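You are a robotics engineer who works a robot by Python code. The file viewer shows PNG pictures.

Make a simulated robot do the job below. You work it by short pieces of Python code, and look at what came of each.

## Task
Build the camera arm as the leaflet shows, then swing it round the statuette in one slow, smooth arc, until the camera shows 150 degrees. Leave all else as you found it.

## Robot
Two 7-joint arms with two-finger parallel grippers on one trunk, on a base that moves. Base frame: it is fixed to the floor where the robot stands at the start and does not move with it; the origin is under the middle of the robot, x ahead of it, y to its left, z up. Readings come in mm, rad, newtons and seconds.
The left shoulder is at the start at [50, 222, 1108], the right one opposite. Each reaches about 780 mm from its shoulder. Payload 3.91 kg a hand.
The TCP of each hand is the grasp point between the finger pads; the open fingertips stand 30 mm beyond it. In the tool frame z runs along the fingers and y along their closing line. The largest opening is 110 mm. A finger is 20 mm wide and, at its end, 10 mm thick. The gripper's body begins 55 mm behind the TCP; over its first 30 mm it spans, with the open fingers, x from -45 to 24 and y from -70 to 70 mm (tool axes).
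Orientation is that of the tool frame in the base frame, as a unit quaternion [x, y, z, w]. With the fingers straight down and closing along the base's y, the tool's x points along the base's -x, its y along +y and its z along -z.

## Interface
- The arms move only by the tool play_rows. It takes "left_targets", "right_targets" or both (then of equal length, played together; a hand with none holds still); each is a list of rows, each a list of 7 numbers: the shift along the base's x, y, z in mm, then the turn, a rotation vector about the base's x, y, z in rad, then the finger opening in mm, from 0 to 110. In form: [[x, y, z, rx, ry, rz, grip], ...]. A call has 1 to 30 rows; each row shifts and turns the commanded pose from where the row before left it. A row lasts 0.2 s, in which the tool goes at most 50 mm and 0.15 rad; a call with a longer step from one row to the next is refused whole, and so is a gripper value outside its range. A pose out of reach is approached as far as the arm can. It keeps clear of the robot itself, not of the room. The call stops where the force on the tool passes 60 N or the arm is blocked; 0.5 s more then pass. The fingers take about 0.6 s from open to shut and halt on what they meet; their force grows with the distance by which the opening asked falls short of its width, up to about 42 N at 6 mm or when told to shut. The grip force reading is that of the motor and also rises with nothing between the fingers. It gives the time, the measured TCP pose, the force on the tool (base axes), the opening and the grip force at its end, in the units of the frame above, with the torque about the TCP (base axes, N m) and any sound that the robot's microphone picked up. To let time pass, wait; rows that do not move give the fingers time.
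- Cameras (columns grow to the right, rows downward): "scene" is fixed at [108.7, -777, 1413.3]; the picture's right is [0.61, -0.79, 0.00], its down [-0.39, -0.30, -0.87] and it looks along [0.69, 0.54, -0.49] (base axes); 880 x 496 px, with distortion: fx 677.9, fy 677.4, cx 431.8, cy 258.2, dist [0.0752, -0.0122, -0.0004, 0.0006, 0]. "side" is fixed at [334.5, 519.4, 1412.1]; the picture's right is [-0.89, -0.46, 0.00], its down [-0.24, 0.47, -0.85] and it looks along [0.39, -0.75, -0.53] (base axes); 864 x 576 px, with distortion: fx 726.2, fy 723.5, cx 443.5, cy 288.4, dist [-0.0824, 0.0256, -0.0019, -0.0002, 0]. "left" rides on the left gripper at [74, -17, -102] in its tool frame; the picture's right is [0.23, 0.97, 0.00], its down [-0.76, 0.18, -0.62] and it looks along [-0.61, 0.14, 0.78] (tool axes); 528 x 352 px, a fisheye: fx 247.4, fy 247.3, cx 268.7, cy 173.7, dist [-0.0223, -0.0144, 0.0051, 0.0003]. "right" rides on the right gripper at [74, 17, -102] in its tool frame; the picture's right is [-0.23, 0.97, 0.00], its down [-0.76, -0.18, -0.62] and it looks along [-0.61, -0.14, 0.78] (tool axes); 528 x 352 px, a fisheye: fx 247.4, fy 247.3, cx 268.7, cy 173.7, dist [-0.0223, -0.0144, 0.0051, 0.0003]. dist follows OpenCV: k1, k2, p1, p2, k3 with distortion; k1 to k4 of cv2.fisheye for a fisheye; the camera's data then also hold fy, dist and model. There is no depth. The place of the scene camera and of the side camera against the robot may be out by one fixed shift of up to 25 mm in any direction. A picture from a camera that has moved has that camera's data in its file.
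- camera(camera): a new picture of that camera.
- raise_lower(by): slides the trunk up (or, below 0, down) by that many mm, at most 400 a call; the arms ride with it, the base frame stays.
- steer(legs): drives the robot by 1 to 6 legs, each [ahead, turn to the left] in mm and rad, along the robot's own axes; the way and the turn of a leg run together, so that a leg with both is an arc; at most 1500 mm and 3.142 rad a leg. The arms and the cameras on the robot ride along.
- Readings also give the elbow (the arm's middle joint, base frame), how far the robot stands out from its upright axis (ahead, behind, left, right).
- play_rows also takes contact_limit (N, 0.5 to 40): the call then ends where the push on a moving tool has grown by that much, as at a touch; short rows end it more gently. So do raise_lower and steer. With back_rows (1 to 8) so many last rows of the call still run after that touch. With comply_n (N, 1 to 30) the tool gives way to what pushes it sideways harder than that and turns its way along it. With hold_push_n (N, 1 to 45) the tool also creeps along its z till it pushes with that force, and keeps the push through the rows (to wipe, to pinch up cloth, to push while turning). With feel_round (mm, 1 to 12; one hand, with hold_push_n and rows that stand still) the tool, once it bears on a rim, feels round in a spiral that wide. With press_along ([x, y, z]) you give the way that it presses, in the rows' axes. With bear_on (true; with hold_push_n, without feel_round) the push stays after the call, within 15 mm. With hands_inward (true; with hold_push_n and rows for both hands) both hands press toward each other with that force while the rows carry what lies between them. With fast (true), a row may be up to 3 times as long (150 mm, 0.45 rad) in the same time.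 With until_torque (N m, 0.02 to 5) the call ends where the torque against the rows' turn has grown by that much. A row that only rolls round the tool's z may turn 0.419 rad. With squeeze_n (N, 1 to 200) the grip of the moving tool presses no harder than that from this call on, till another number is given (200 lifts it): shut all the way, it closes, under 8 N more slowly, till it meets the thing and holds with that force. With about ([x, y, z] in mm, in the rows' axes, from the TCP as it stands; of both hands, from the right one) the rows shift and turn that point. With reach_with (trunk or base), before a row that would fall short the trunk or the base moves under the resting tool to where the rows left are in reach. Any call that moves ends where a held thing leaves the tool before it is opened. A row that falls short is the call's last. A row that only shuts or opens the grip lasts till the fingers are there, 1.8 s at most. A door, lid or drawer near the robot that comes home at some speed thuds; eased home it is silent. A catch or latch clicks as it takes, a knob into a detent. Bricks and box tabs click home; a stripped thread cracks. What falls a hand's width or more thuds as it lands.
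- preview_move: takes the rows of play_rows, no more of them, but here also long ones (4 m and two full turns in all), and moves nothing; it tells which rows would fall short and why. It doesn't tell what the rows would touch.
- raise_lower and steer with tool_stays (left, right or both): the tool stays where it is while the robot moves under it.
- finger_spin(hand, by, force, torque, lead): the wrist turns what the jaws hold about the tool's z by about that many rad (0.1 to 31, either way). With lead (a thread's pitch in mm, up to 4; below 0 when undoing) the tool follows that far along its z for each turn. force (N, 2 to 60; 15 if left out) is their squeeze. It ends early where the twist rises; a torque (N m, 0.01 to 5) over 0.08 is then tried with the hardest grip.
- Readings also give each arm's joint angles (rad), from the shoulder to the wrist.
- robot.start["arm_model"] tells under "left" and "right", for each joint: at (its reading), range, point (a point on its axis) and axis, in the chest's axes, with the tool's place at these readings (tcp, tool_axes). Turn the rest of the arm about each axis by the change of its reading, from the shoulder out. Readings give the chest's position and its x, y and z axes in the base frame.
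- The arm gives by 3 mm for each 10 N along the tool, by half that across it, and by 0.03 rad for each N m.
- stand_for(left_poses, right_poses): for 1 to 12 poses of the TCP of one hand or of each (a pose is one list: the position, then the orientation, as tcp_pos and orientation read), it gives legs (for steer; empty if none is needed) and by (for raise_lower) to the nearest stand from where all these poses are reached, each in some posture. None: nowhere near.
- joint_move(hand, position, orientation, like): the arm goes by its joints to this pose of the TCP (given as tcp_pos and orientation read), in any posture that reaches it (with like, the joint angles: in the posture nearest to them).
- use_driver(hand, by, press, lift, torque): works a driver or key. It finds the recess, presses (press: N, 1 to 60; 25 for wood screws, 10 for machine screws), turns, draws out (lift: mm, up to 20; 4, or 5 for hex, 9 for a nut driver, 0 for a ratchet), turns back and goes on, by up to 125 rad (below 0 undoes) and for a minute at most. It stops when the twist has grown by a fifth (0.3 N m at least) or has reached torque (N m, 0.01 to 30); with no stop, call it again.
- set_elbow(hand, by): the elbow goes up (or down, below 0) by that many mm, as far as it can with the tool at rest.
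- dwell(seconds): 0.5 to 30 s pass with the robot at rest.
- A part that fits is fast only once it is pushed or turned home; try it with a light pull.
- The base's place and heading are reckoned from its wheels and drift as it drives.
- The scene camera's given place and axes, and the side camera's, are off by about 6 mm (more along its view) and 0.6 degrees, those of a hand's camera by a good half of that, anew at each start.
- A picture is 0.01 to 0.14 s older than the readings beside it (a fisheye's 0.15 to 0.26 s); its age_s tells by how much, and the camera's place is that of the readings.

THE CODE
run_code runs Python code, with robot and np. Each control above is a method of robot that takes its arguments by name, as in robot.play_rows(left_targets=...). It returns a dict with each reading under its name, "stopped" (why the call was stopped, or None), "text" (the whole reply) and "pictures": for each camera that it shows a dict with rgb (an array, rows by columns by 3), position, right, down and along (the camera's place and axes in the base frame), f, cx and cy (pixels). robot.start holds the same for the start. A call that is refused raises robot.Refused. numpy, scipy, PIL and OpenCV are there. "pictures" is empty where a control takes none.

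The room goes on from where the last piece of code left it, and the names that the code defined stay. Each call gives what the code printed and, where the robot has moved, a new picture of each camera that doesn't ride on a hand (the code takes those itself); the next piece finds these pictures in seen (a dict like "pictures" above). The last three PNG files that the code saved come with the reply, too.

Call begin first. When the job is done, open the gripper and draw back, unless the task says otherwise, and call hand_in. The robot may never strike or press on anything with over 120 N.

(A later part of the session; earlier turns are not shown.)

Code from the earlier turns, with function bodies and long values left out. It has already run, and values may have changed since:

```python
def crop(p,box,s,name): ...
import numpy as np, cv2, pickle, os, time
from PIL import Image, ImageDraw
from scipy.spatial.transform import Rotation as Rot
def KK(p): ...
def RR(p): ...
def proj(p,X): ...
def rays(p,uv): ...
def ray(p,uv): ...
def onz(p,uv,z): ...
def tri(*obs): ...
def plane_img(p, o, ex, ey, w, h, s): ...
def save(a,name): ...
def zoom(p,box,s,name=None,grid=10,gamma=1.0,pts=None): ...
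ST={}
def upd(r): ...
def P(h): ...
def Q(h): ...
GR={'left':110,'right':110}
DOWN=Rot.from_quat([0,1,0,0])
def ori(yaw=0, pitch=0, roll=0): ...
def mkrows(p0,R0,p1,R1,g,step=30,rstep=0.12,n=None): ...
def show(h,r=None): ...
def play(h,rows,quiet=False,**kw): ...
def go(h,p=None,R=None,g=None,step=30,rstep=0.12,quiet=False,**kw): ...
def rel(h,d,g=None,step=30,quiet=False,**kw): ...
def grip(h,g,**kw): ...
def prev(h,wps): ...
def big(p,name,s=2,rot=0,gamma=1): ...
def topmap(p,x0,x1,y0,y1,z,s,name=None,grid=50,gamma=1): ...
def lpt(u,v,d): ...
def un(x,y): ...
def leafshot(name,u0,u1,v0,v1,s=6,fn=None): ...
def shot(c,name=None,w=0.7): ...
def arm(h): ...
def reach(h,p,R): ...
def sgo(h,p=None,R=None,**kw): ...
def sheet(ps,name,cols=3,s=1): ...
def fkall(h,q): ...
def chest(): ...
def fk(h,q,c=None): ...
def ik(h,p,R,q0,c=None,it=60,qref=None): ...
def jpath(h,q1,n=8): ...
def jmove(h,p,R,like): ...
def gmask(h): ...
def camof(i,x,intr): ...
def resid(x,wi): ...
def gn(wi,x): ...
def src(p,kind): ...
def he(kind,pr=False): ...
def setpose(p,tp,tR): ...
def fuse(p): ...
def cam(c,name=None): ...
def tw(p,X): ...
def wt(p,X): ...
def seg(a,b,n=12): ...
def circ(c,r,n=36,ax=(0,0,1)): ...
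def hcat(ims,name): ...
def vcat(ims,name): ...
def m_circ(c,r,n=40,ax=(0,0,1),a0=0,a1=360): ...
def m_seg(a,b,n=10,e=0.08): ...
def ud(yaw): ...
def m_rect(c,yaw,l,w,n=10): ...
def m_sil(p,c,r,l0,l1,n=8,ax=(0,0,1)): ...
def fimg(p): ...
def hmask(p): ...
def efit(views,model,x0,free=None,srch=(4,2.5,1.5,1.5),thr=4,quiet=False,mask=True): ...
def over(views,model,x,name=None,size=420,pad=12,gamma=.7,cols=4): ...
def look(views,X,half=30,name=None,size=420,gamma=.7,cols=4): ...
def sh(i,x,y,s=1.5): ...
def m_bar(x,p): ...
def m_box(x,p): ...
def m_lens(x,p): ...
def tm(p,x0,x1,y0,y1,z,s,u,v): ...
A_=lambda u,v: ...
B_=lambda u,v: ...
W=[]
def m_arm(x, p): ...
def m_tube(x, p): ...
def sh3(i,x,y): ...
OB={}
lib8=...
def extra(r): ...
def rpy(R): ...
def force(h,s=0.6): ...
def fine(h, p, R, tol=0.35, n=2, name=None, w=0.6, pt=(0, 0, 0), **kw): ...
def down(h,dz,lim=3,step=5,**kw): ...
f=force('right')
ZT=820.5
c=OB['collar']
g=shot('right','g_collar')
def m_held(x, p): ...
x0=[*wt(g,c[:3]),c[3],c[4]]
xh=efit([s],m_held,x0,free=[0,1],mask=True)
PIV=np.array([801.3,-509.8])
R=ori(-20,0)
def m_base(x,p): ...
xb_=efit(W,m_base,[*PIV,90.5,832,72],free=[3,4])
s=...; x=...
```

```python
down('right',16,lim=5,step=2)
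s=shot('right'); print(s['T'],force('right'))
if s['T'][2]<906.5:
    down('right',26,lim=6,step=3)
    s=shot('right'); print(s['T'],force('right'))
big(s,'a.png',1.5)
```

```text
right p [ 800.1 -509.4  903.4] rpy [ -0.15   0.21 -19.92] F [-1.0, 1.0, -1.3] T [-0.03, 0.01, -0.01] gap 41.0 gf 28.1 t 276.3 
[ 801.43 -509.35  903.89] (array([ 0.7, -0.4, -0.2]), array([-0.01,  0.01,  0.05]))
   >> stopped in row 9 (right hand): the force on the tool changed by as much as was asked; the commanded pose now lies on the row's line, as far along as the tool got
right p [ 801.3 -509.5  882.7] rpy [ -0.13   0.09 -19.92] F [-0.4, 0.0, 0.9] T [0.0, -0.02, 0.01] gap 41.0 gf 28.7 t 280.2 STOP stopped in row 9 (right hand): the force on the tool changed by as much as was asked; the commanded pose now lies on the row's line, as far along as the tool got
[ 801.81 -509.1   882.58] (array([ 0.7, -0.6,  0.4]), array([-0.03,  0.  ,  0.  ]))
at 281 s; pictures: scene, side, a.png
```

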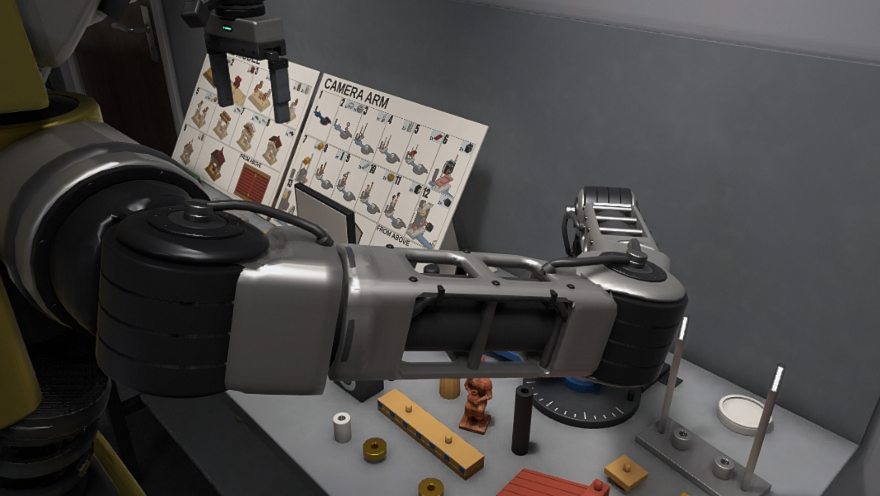

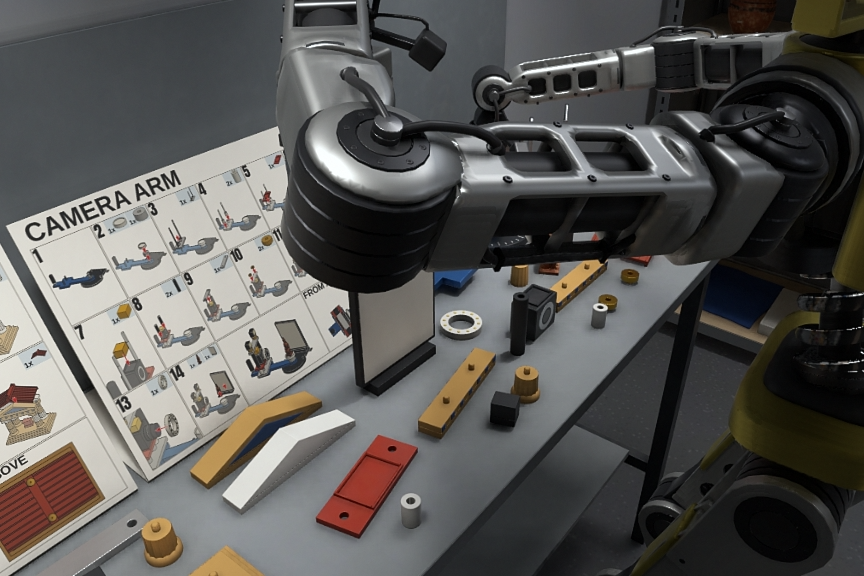

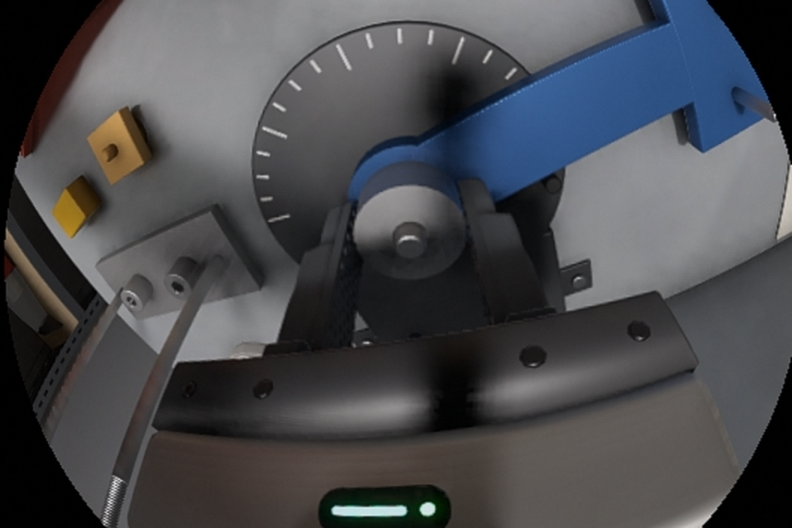

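```python
down('right',4,lim=10,step=1); print(shot('right')['T'])
grip('right',60)
go('right',[801,-509,1060],ori(-20,0),quiet=True)
D=[]
for i,(p,y,pi) in enumerate([([790,-640,1070],-20,0),([800,-660,1070],-70,8),([840,-590,1060],-110,10),([740,-700,1070],10,0),([760,-690,1060],-30,15)]):
    R=ori(-20,pi)*Rot.from_euler('z',-20-y,degrees=True)
    if sgo('right',p,R,g=110,quiet=True) is None: continue
    D.append(shot('right',f'd{i}')); print(i,ST['right_elbow'],ST['chest position'],ST['right_joint angles'])
sheet([p['rgb'] for p in D],'a.png',3,1)
```

```text
right p [ 801.2 -509.5  882.6] rpy [ -0.11  -0.02 -19.92] F [-2.2, -1.4, 6.7] T [0.05, 0.0, 0.01] gap 41.0 gf 27.8 t 282.5 
[ 801.65 -509.45  881.87]
right p [ 801.2 -509.   881.3] rpy [ -0.25   0.07 -19.92] F [-0.4, 0.1, -0.2] T [-0.03, 0.0, 0.01] gap 59.7 gf 0.0 t 284.2 
0 [511.3, -680.8, 1204.3] [294.3, -237.8, 1189.5] [1.616, 0.712, -1.395, 1.098, -1.637, 1.77, -2.578]
1 [496.7, -694.7, 1199.3] [294.3, -237.7, 1189.5] [1.593, 0.784, -1.363, 1.183, -1.719, 1.665, -1.703]
2 [539.0, -652.8, 1191.3] [294.3, -237.7, 1189.5] [1.571, 0.581, -1.353, 1.093, -1.778, 1.632, -0.902]
NOT REACHED [ 740 -700 1070] right hand would fall short: row 1 (row 1: joint 7 at its end (1 is at the shoulder); short by 10.0 mm and 0.14 rad; another posture of the arm reaches the last pose; with reach_with the robot looks for a place from which the rows are in reach)
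4 [435.4, -733.6, 1192.2] [294.3, -237.7, 1189.5] [1.555, 1.026, -1.368, 1.47, -1.742, 1.543, -2.351]
at 297 s; pictures: scene, side, a.png
```

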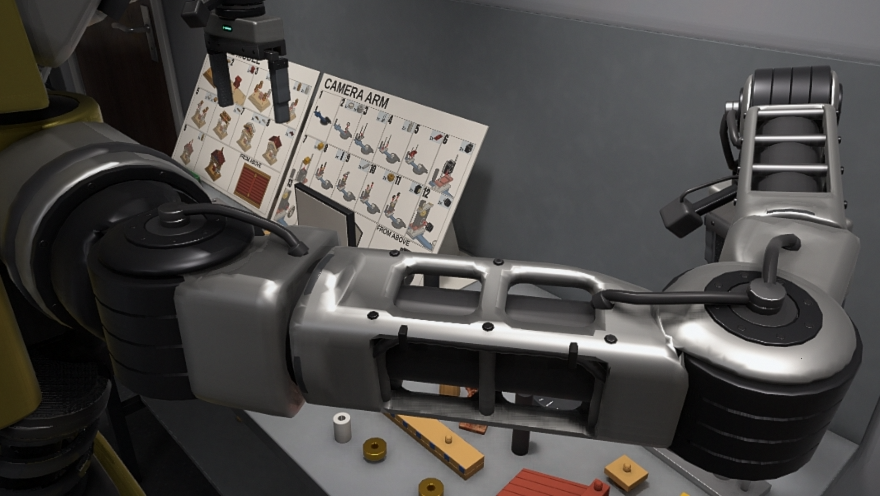

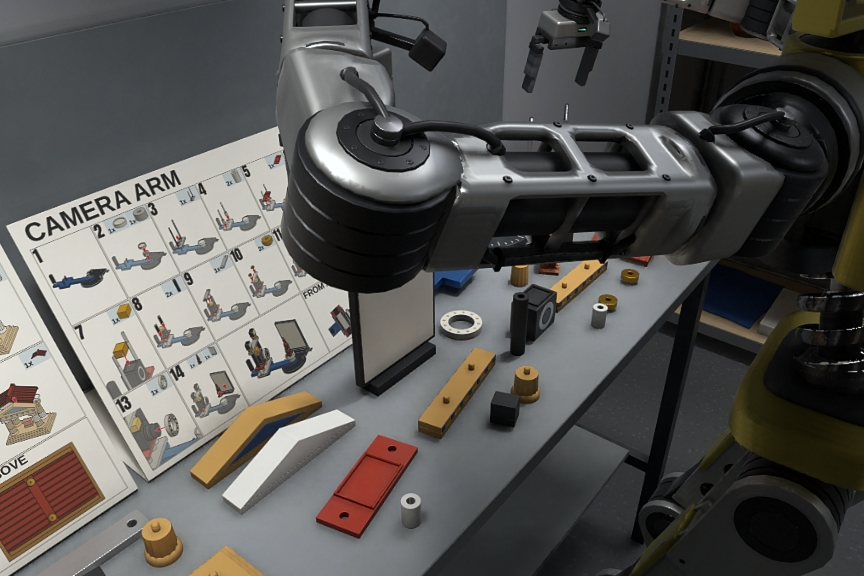

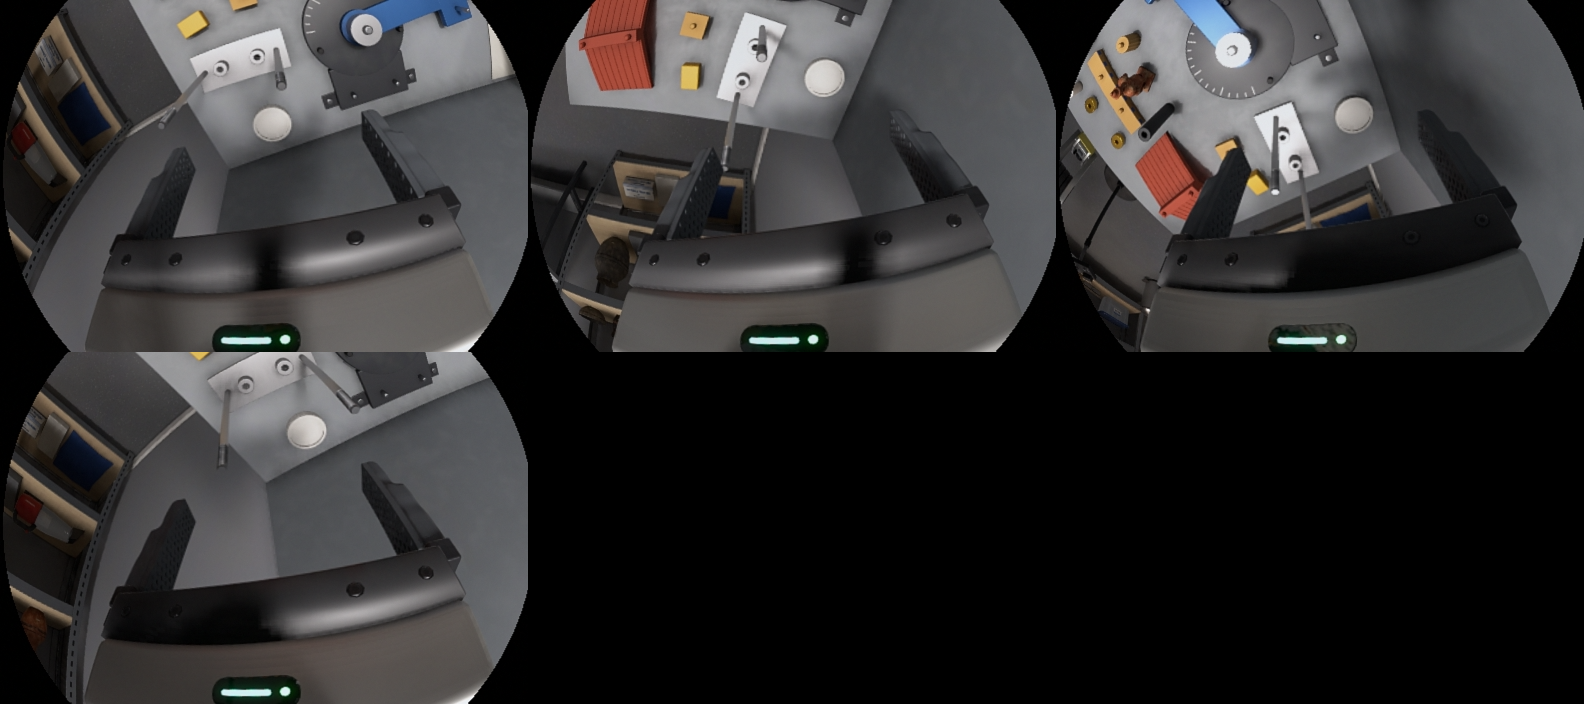

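```python
def T3(V,pts): return tri(*[(V[i],sh3(i,*pts[i])) for i in pts])
print('dish',T3(D,{0:(272,125),1:(824,78),2:(1353,115),3:(307,432)}))
print('rodA',T3(D,{0:(281,85),1:(762,57),2:(1275,191),3:(355,409)}))
print('rodB',T3(D,{0:(163,124),1:(725,165),3:(222,464)}))
print('bossA',T3(D,{0:(257,57),3:(284,367),2:(1284,135)}),'bossB',T3(D,{0:(220,69),1:(742,82),2:(1296,165),3:(245,385)}))
print('corner',T3(D,{0:(229,168),1:(833,139),2:(1398,152),3:(265,482)}))
print('wall',onz(D[0],(490,82),ZT),onz(D[0],(330,130),ZT),onz(D[1],(364,2),ZT))
xd=efit(D,m_tube,[*T3(D,{0:(272,125),1:(824,78),2:(1353,115),3:(307,432)})[0][:2],834,28,25])
def m_frame(x,p):
    u,v=ud(x[3]); c=np.array([x[0],x[1],0]); o=[m_rect(x[:3],x[3],x[4],x[5],12)]
    for s in(1,-1):
        o+= [m_circ(c+u*s*x[6]/2+[0,0,x[7]],x[8],20),m_circ(c+u*s*x[6]/2+[0,0,x[7]],x[9],12),m_sil(p,c+u*s*x[10]/2,x[11],x[2]+20,990,16)]
    return np.concatenate(o)
a=T3(D,{0:(281,85),1:(762,57),2:(1275,191),3:(355,409)})[0];b=T3(D,{0:(163,124),1:(725,165),3:(222,464)})[0]
xf=efit(D,m_frame,[*(a+b)[:2]/2,829,np.degrees(np.arctan2(*(a-b)[1::-1])),132,56,52,843,9,4.3,104,4])
vcat([over(D,m_tube,xd,size=390),over(D,m_frame,xf,size=390)],'a.png')
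```

```text
dish (array([ 871.17, -688.84,  834.33]), [1.0, 0.7, 1.5, 0.4])
rodA (array([ 777.65, -623.31,  995.47]), [0.4, 0.7, 0.1, 0.3])
rodB (array([ 749.54, -724.21,  990.42]), [0.6, 0.7, 1.1])
bossA (array([ 771.74, -649.29,  839.39]), [0.5, 0.2, 0.6]) bossB (array([ 756.05, -699.16,  844.43]), [1.0, 0.4, 1.0, 1.0])
corner (array([ 906.28, -800.86,  825.5 ]), [0.5, 3.7, 2.0, 2.0])
wall [ 999.57 -260.18  820.5 ] [ 935.49 -617.26  820.5 ] [ 954.66 -553.19  820.5 ]
fit [ 871.88 -689.66  833.66   29.21   29.27] n 256 / 256 mad 0.20
fit [ 763.14 -673.38  829.42   74.01  131.43   57.53   51.97  846.93    4.11    4.11  104.22    3.84] n 672 / 704 mad 0.31
at 297 s; pictures: a.png
```

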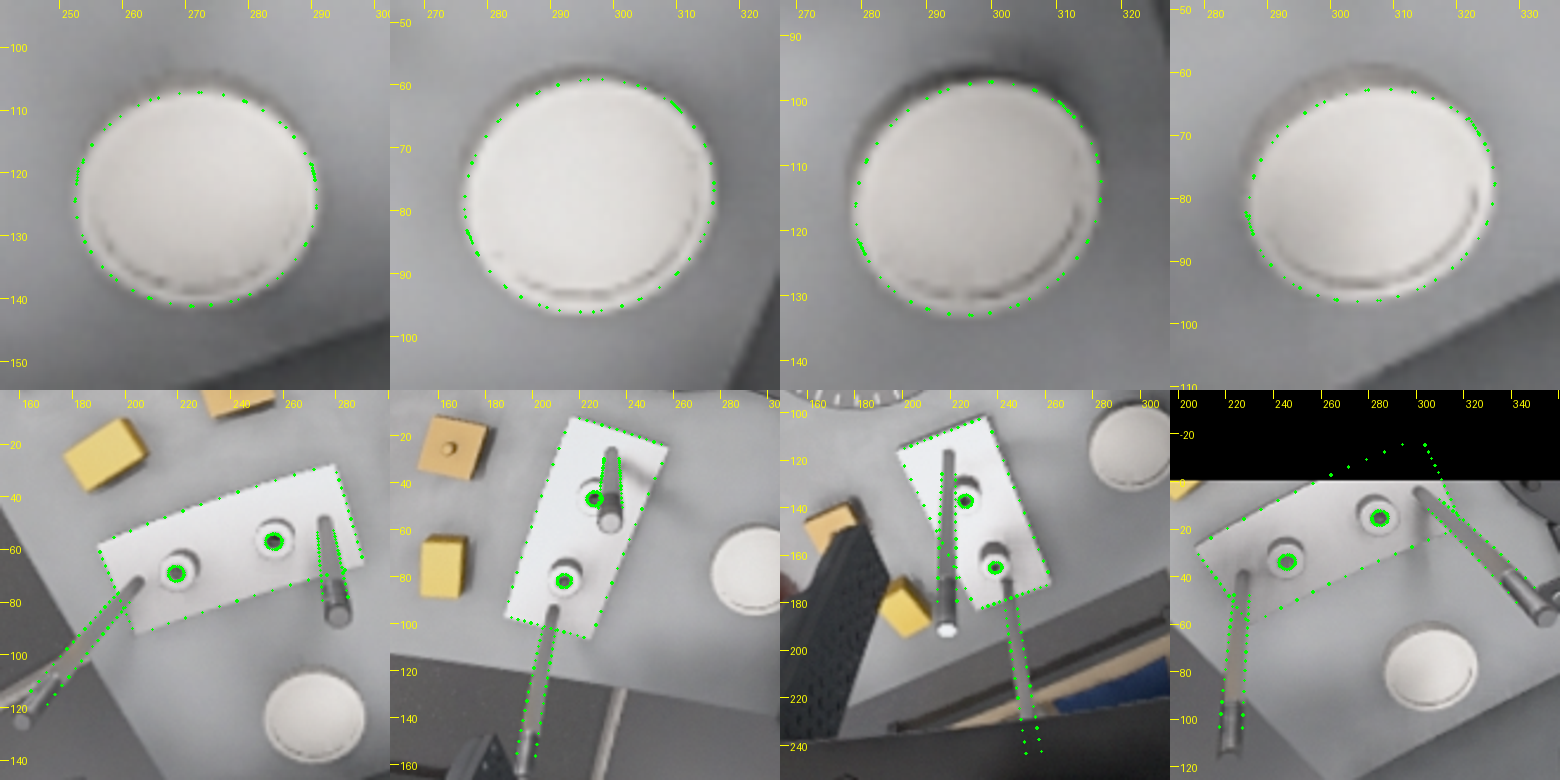

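```python
u,v=ud(xf[3]); rB=xf[:3]-u*52.1; print(rB)
R=ori(xf[3]-90,0)
sgo('right',[rB[0],rB[1],1045],R,g=34,quiet=True)
s=fine('right',[rB[0],rB[1],1035],R,n=1)
x=efit([s],m_frame,xf,free=[0,1,3])
down('right',80,lim=3,step=5)
grip('right',0,squeeze_n=200)
g=shot('right','g_frame'); f0=force('right'); print(g['T'],f0)
rel('right',[0,0,15],step=3,contact_limit=15); print(force('right'))
s=shot('right','h_frame'); big(s,'a.png',2)
```

```text
[ 748.78 -723.47  829.42]
fine err [-0.2   0.18 -0.39] [ 0.33  0.03 -0.09]
fit [ 763.87 -673.47  829.42   74.14  131.43   57.53   51.97  846.93    4.11    4.11  104.22    3.84] n 174 / 176 mad 0.23
right p [ 747.8 -723.4  955. ] rpy [ -0.32  -0.16 -15.87] F [0.9, -0.2, 0.0] T [0.02, 0.0, 0.01] gap 34.3 gf 0.1 t 303.4 
right p [ 747.9 -723.1  955.1] rpy [ -0.11  -0.02 -15.87] F [-0.1, 0.4, 0.8] T [0.16, -0.08, 0.01] gap 7.7 gf 42.1 t 304.2 
[ 748.6  -723.62  955.17] (array([-0.7,  0.6, -0.2]), array([ 0.14, -0.08, -0.05]))
right p [ 747.5 -724.7  969.6] rpy [ -0.13   0.1  -15.87] F [0.5, -0.2, -3.6] T [-0.19, 0.05, 0.02] gap 7.7 gf 41.8 t 307.4 
(array([-0.1,  0.3, -2.8]), array([-0.19,  0.06,  0.03]))
at 309 s; pictures: scene, side, a.png
```

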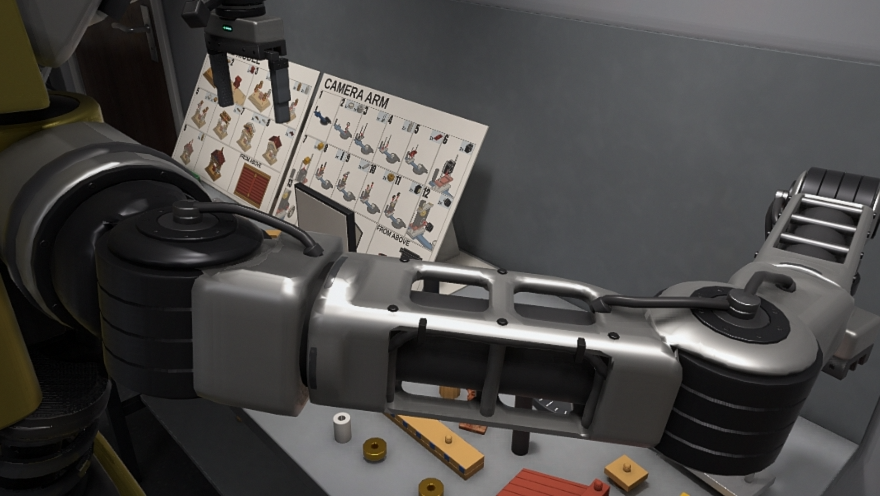

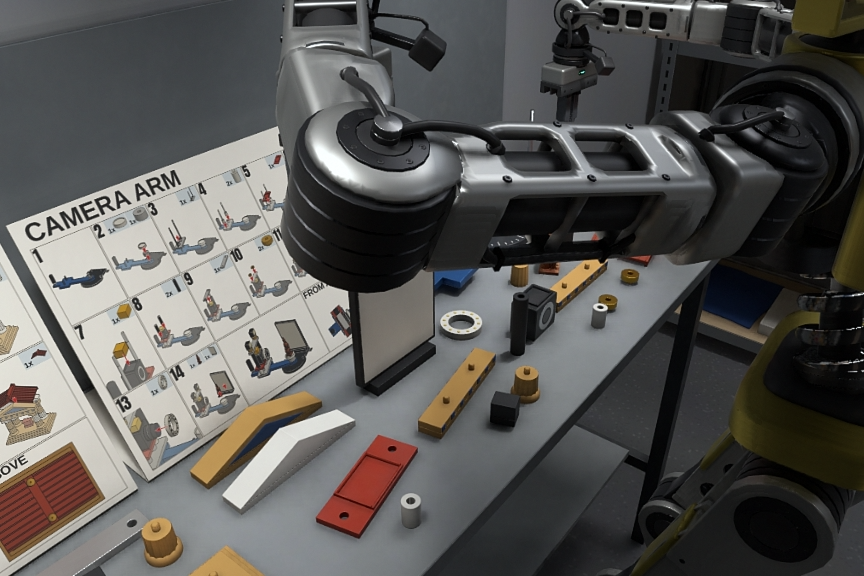

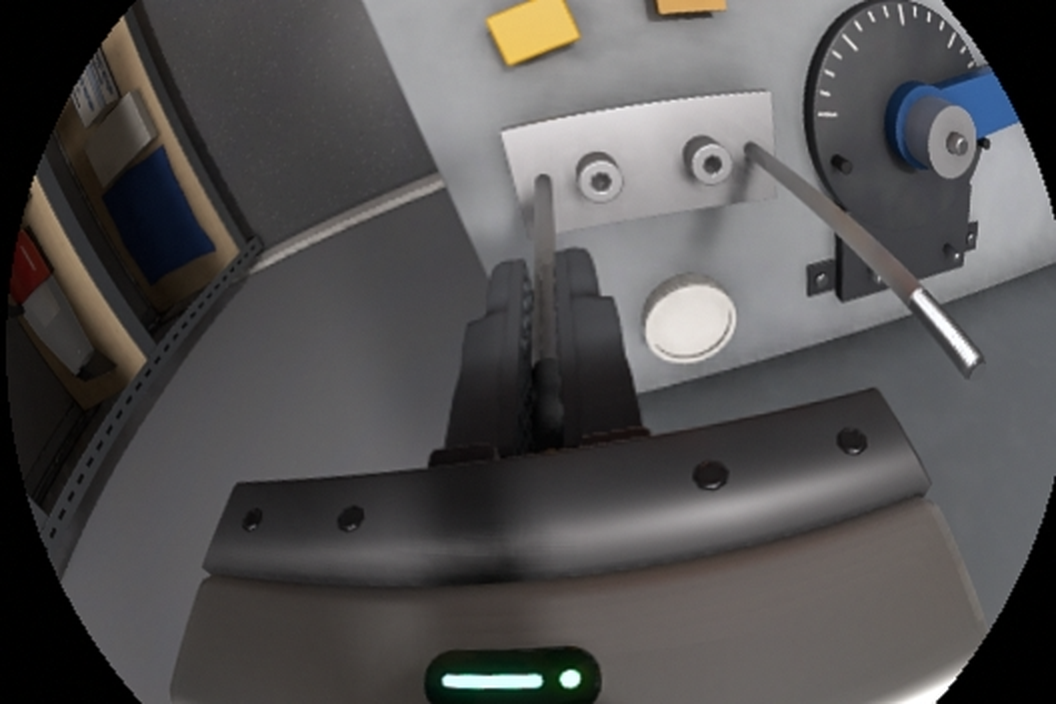

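```python
def rigid(fn):
    # model in its own frame, pose given in the tool frame: x[:3] origin, x[3:6] rotvec (deg) applied before R0
    def m(x,p,R0=None):
        Rw=p['R']*Rot.from_rotvec(np.radians(x[3:6]))*m.R0; o=tw(p,x[:3])
        q={'position':Rw.inv().apply(p['position']-o)}
        M=fn(x[6:],q); return np.c_[Rw.apply(M[:,:3])+o,Rw.apply(M[:,3:])]
    m.R0=DOWN
    return m
def frame_local(x,q):
    o=[m_rect([0,0,8.9],90,131.5,57.5,12)]
    for s in(1,-1): o+=[m_circ([0,s*26,26.4],10,20),m_circ([0,s*26,26.4],4.15,12),m_sil(q,[0,s*52.1,0],3.9,25,100 if s<0 else 165,16)]
    return np.concatenate(o)
mF=rigid(frame_local)
xF=efit([s],mF,[0,52,134.6,0,0,0]); over([s],mF,xF,'a.png',size=800)
go('right',[749,-723,1085],step=15,quiet=True)
go('right',[600,-400,1085],ori(-10,0),step=20,quiet=True)
go('right',[540,-287,1085],ori(-10,0),step=20,quiet=True)
go('right',[540,-287,1000],ori(-10,0),step=15)
s=shot('right'); big(s,'b.png',1.5); xF=efit([s],mF,xF)
```

```text
fit [ -0.2   51.95 134.94   0.15   0.08   0.08] n 166 / 176 mad 0.30
right p [ 539.2 -286.6  998. ] rpy [-0.11 -0.01 -9.98] F [-0.6, 0.4, -4.3] T [-0.18, 0.04, -0.01] gap 7.7 gf 41.4 t 318.5 
fit [ -0.05  51.74 133.84   0.32   0.29   0.09] n 162 / 176 mad 0.26
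at 319 s; pictures: scene, side, a.png, b.png
```

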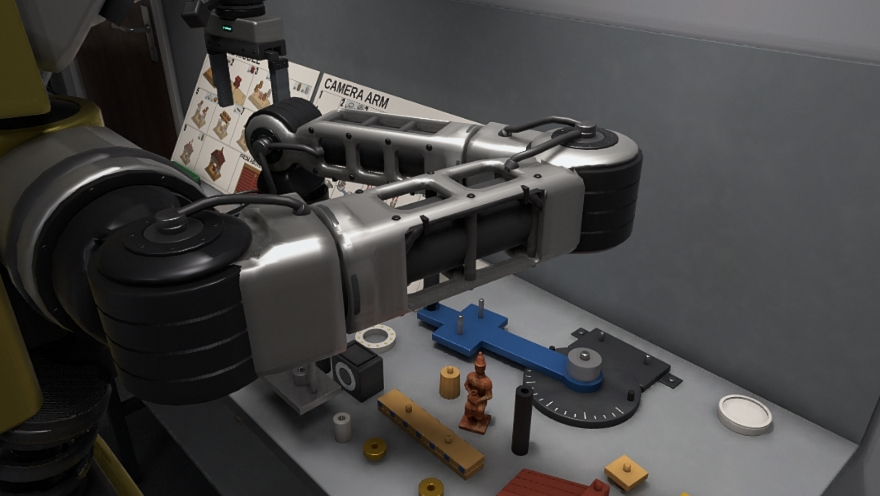

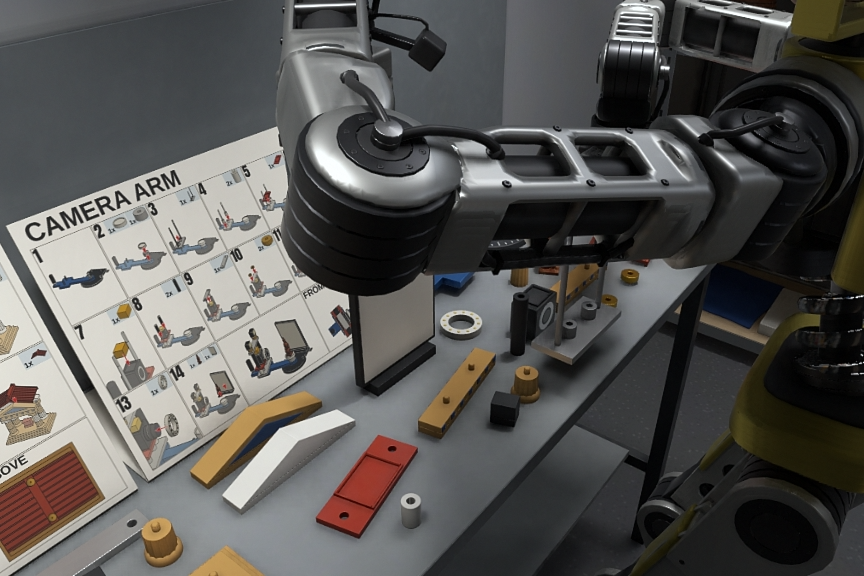

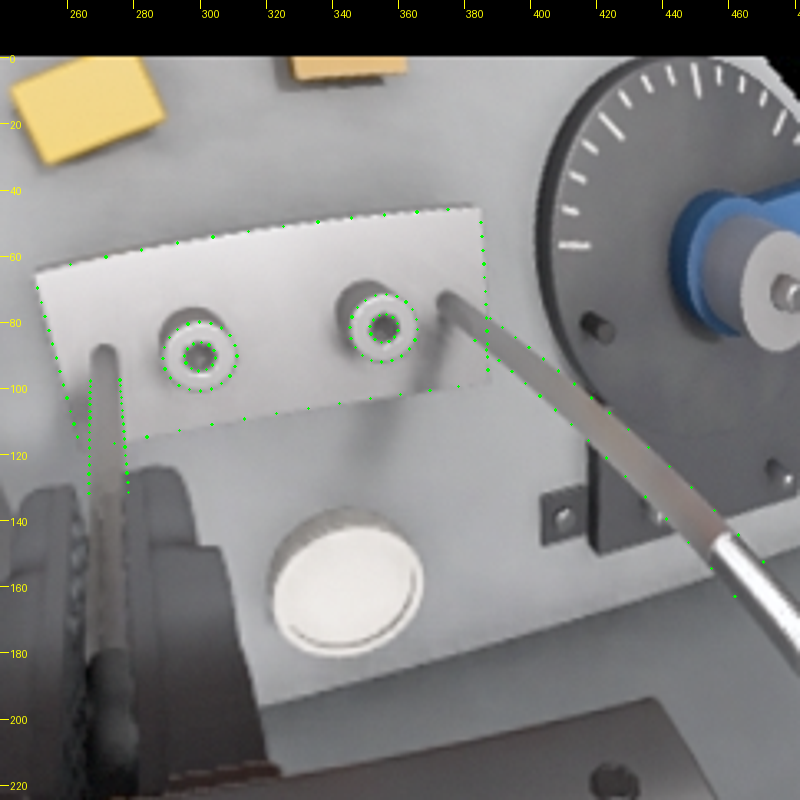

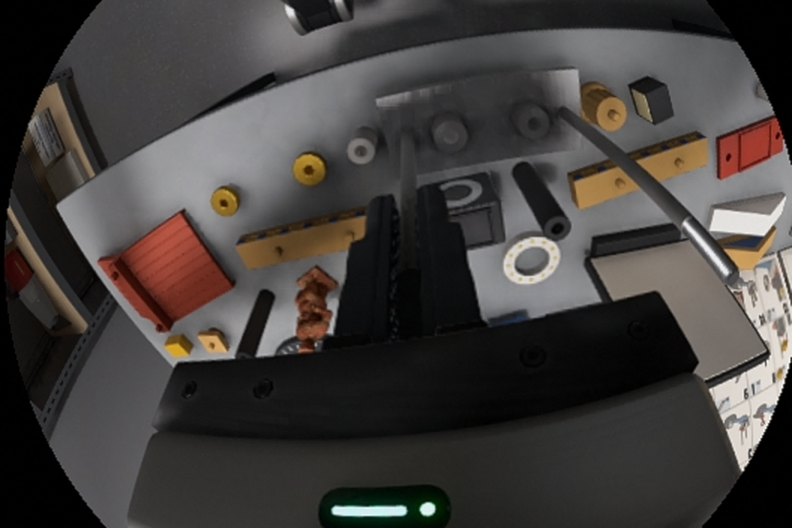

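```python
down('right',36,lim=4,step=5); down('right',12,lim=5,step=1)
print(shot('right')['T'])
grip('right',30)
s=shot('right'); xf2=efit([s],m_frame,[548,-235.5,829.4,80,*xf[4:]],free=[0,1,3])
rel('right',[0,0,100],step=15,quiet=True)
go('right',[650,-480,1060],ori(-15,10),g=80,quiet=True)
R=ori(-12,22); gp=np.array([0,0,24.])
cd=np.array([xd[0],xd[1],ZT+9.5]); tcp=cd-R.apply(gp); print(tcp, [ (tcp+R.apply([sx*10,0,30])) for sx in(1,-1)])
print(reach('right',tcp,R))
sgo('right',tcp+[-15,0,70],R)
s=shot('right','d5'); xd2=efit([s]+D,m_tube,xd); big(s,'a.png',1.5); arm('right')
```

```text
right p [ 539.2 -288.4  961.9] rpy [-0.1  -0.12 -9.98] F [-0.5, -0.4, -3.6] T [-0.17, 0.05, -0.05] gap 7.7 gf 42.1 t 321.3 
   >> stopped in row 11 (right hand): the force on the tool changed by as much as was asked; the commanded pose now lies on the row's line, as far along as the tool got
right p [ 540.6 -287.   955.4] rpy [ 0.01 -0.11 -9.98] F [-0.8, 1.3, -2.8] T [-0.14, -0.01, 0.0] gap 7.7 gf 42.6 t 324.1 STOP stopped in row 11 (right hand): the force on the tool changed by as much as was asked; the commanded pose now lies on the row's line, as far along as the tool got
[ 540.46 -286.85  955.72]
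right p [ 540.3 -286.5  955.6] rpy [ 0.01 -0.11 -9.98] F [-0.2, -0.7, -0.3] T [0.01, 0.03, -0.02] gap 29.7 gf 0.0 t 325.4 
fit [ 550.11 -235.67  829.4    80.23  131.43   57.53   51.97  846.93    4.11    4.11  104.22    3.84] n 168 / 176 mad 0.53
[ 863.08 -687.79  852.25] [array([ 865.01, -688.2 ,  820.69]), array([ 883.15, -692.05,  828.18])]
(True, 'every row is in reach')
right p [ 847.7 -685.3  922.9] rpy [ -0.41 -21.6  -11.96] F [0.0, -0.2, -0.1] T [-0.05, -0.01, 0.0] gap 79.5 gf 0.2 t 332.5 
fit [ 871.89 -689.68  833.79   29.16   29.24] n 303 / 320 mad 0.24
right q [1.365, 0.77, -1.513, 1.082, -1.817, 1.075, -2.731] elbow [495.0, -691.1, 1145.2] chest [293.3, -238.5, 1187.7] base [295.0, -241.6, -0.166]
at 333 s; pictures: scene, side, a.png
```

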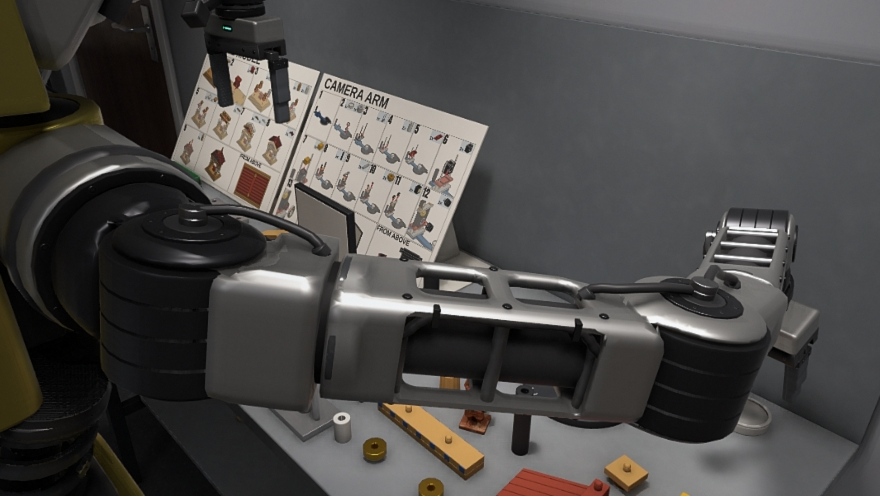

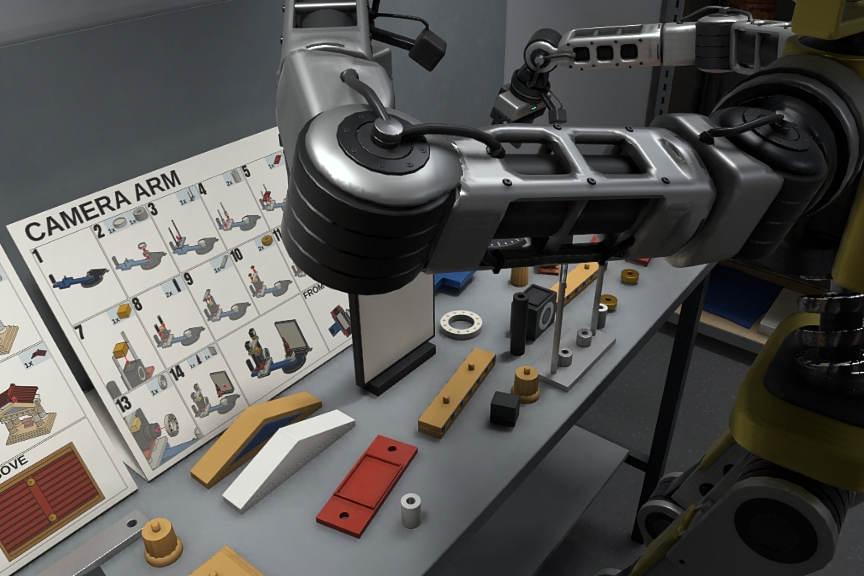

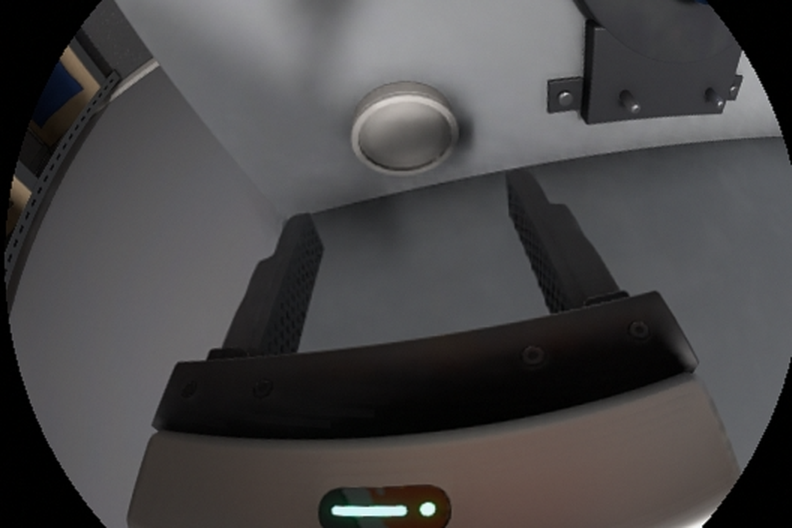

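```python
tcp=np.array([866,-688.4,853.8])
go('right',tcp+[0,0,25],R,step=10,quiet=True)
fine('right',tcp+[0,0,22],R,n=1)
down('right',22,lim=4,step=3)
grip('right',0,squeeze_n=35)
g=shot('right','g_dish'); print(g['T'],force('right'))
rel('right',[-15,0,40],step=10)
s=shot('right','h_dish')
def disc_local(x,q): return np.concatenate([m_circ([0,0,0],x[0],48),m_circ([0,0,0],x[1],48),m_sil(q,[0,0,0],x[0],-12,-1,5)])
mD=rigid(disc_local); mD.R0=g['R'].inv()
x0=[*wt(g,xd2[:3]),0,0,0,29.2,25.5]; print(np.array(x0))
xD=efit([s],mD,x0,free=[0,1,6,7]); over([s],mD,xD,'a.png',size=700)
```

```text
fine err [-0.31  0.04  0.63] [-0.01  0.09  0.1 ]
right p [ 866.8 -688.8  852.4] rpy [  0.01 -22.03 -12.05] F [0.1, -0.3, 0.7] T [-0.01, 0.03, 0.0] gap 79.5 gf 0.0 t 338.3 
right p [ 866.8 -688.7  852.3] rpy [  0.01 -22.03 -12.05] F [0.0, 1.0, -0.1] T [0.01, 0.0, -0.03] gap 56.5 gf 33.3 t 339.5 
[ 865.91 -688.59  852.58] (array([-1. ,  0. , -0.2]), array([-0.02,  0.02, -0.01]))
right p [ 850.2 -688.   891.3] rpy [  0.01 -22.03 -12.05] F [0.3, -0.4, -0.3] T [0.0, 0.03, 0.0] gap 56.5 gf 33.3 t 342.2 
[ 1.4   0.17 19.71  0.    0.    0.   29.2  25.5 ]
fit [ 0.74 -0.06 19.71  0.    0.    0.   29.04 25.32] n 74 / 106 mad 0.17
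at 343 s; pictures: scene, side, a.png
```

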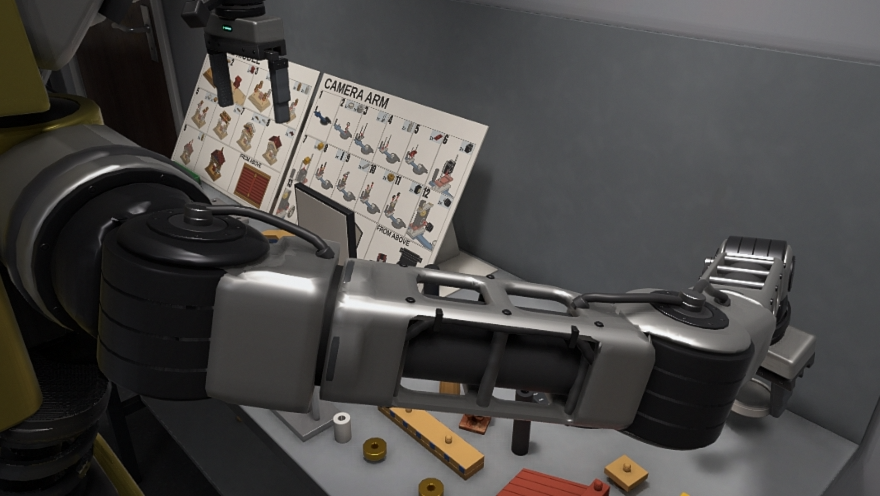

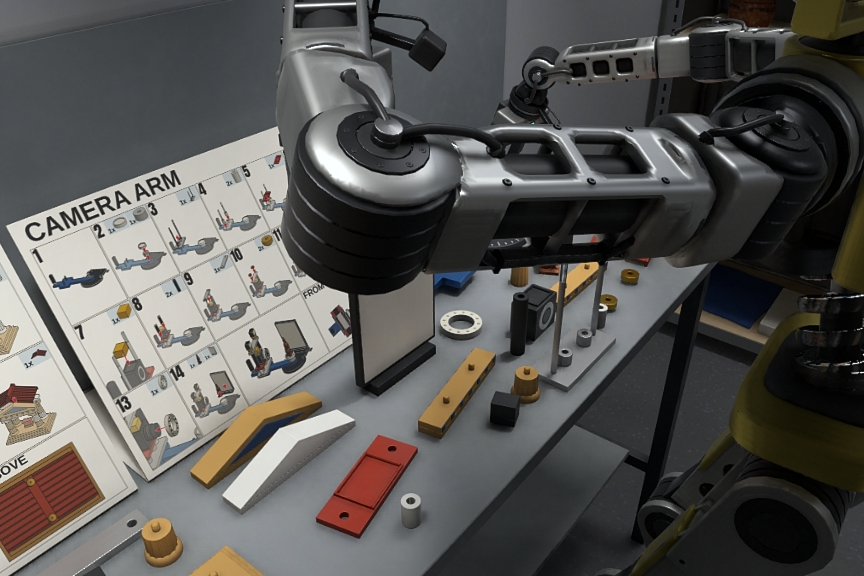

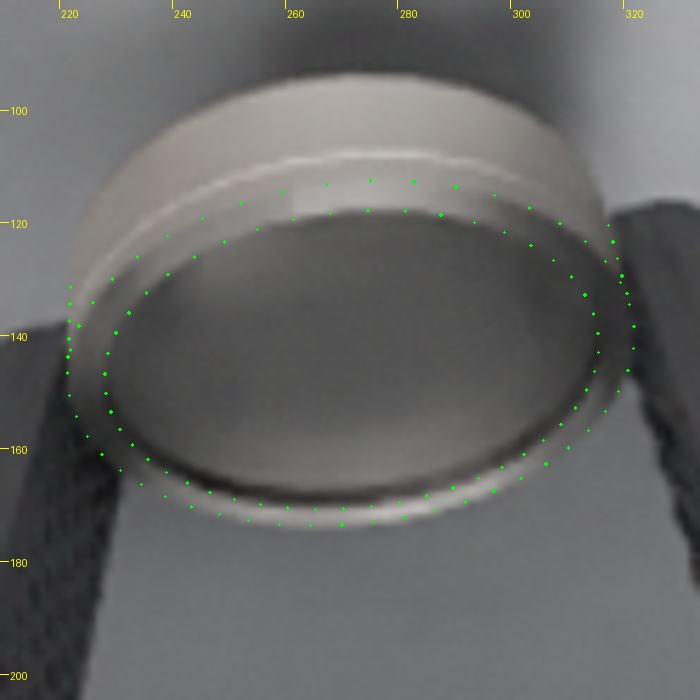

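```python
def place_pose(c,Rtool,pt): return np.array(c,float)-Rtool.apply(pt)
pt=np.array([1.0,0,19.7]); R=Rot.from_euler('z',-8,degrees=True)*g['R']
go('right',[830,-660,950],R,quiet=True)
go('right',place_pose([*PIV,940],R,pt),R,quiet=True)
go('right',place_pose([*PIV,896],R,pt),R,step=10,quiet=True)
s=fine('right',[*PIV,896],R,pt=pt,n=1)
x=efit([s],m_base,xb_,free=[0,1]); print('vis offset',x[:2]-PIV, 'held',tw(s,pt))
down('right',15,lim=5,step=1)
s=shot('right'); print(tw(s,pt),force('right')); big(s,'a.png',1.5)
```

```text
fine err [-0.88 -0.66 -0.07] [-0.02  0.03  0.25]
fit [ 801.18 -509.16   90.5   831.09   74.73] n 62 / 94 mad 0.17
vis offset [-0.12  0.64] held [ 802.18 -509.16  896.07]
   >> stopped in row 15 (right hand): the force on the tool changed by as much as was asked; the commanded pose now lies on the row's line, as far along as the tool got
right p [ 795.4 -506.8  903.3] rpy [  0.08 -22.01 -20.32] F [-1.2, 0.0, -0.1] T [0.0, 0.02, 0.02] gap 56.5 gf 33.5 t 352.1 STOP stopped in row 15 (right hand): the force on the tool changed by as much as was asked; the commanded pose now lies on the row's line, as far along as the tool got
[ 802.38 -509.41  884.2 ] (array([-3. , -0.2, -0.2]), array([-0.02,  0.06, -0.01]))
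at 353 s; pictures: scene, side, a.png
```

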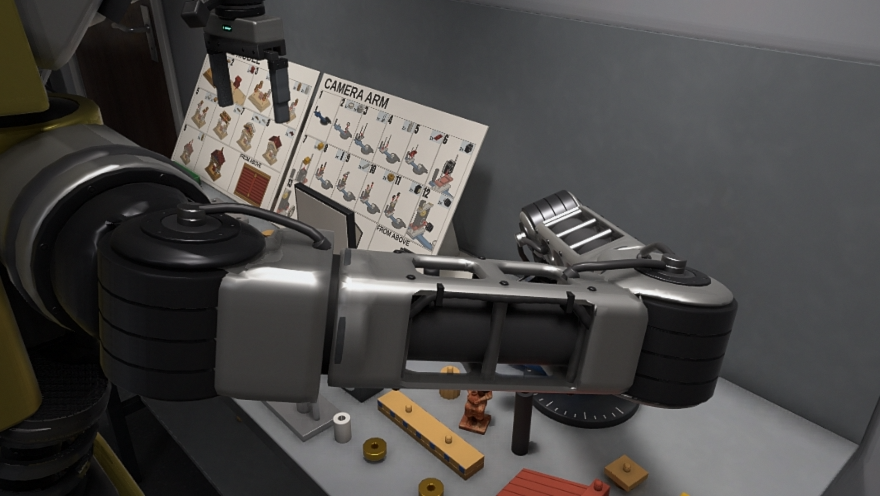

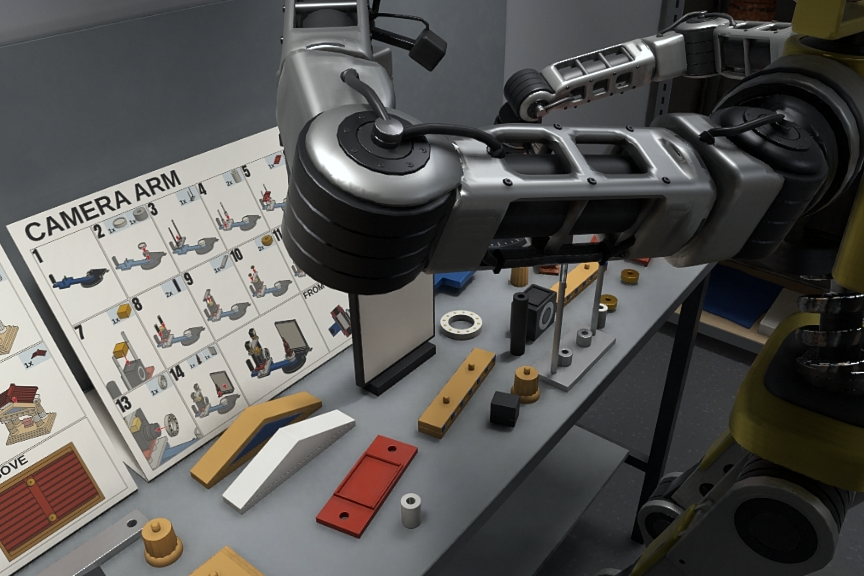

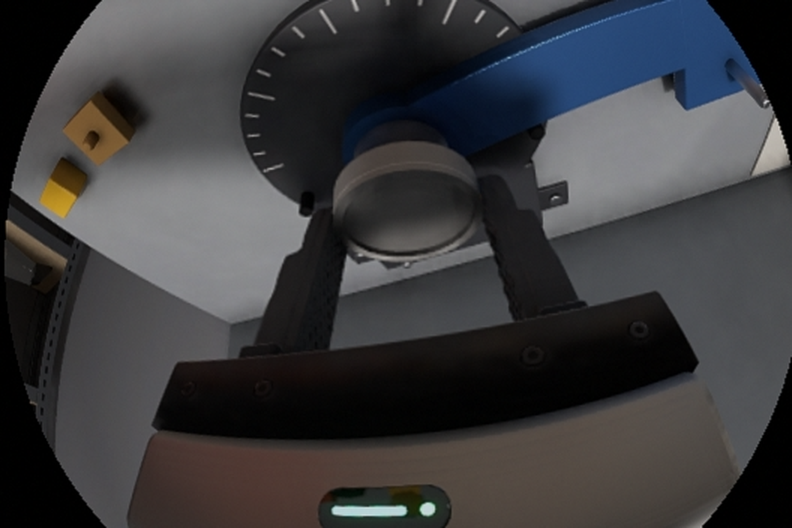

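```python
rel('right',[-0.7,0,-3],step=1,contact_limit=10); print(tw(shot('right'),pt),force('right'))
grip('right',80)
rel('right',[-10,0,60],step=15,quiet=True)
s1=shot('right','k0')
go('right',[770,-470,990],ori(-70,0),quiet=True); s2=shot('right','k1')
def m_dish(x,p): return np.concatenate([m_circ(x[:3],29.1,40),m_circ(x[:3],25.3,40)])
x=efit([s1,s2],m_dish,[*PIV,884]); over([s1,s2],m_dish,x,'a.png',size=500,pad=25)
```

```text
right p [ 795.3 -506.7  903.2] rpy [  0.12 -22.12 -20.45] F [-1.3, -0.6, 4.4] T [-0.06, 0.02, 0.02] gap 56.5 gf 33.0 t 354.4 
[ 802.23 -509.23  884.1 ] (array([-0.1, -1.6,  5. ]), array([-0.08,  0.05, -0.01]))
right p [ 795.2 -506.7  903.3] rpy [  0.03 -22.14 -20.54] F [1.1, 0.2, 0.5] T [0.01, 0.01, 0.02] gap 80.5 gf 0.0 t 356.7 
fit [ 801.78 -508.89  884.86] n 147 / 160 mad 0.19
at 362 s; pictures: scene, side, a.png
```

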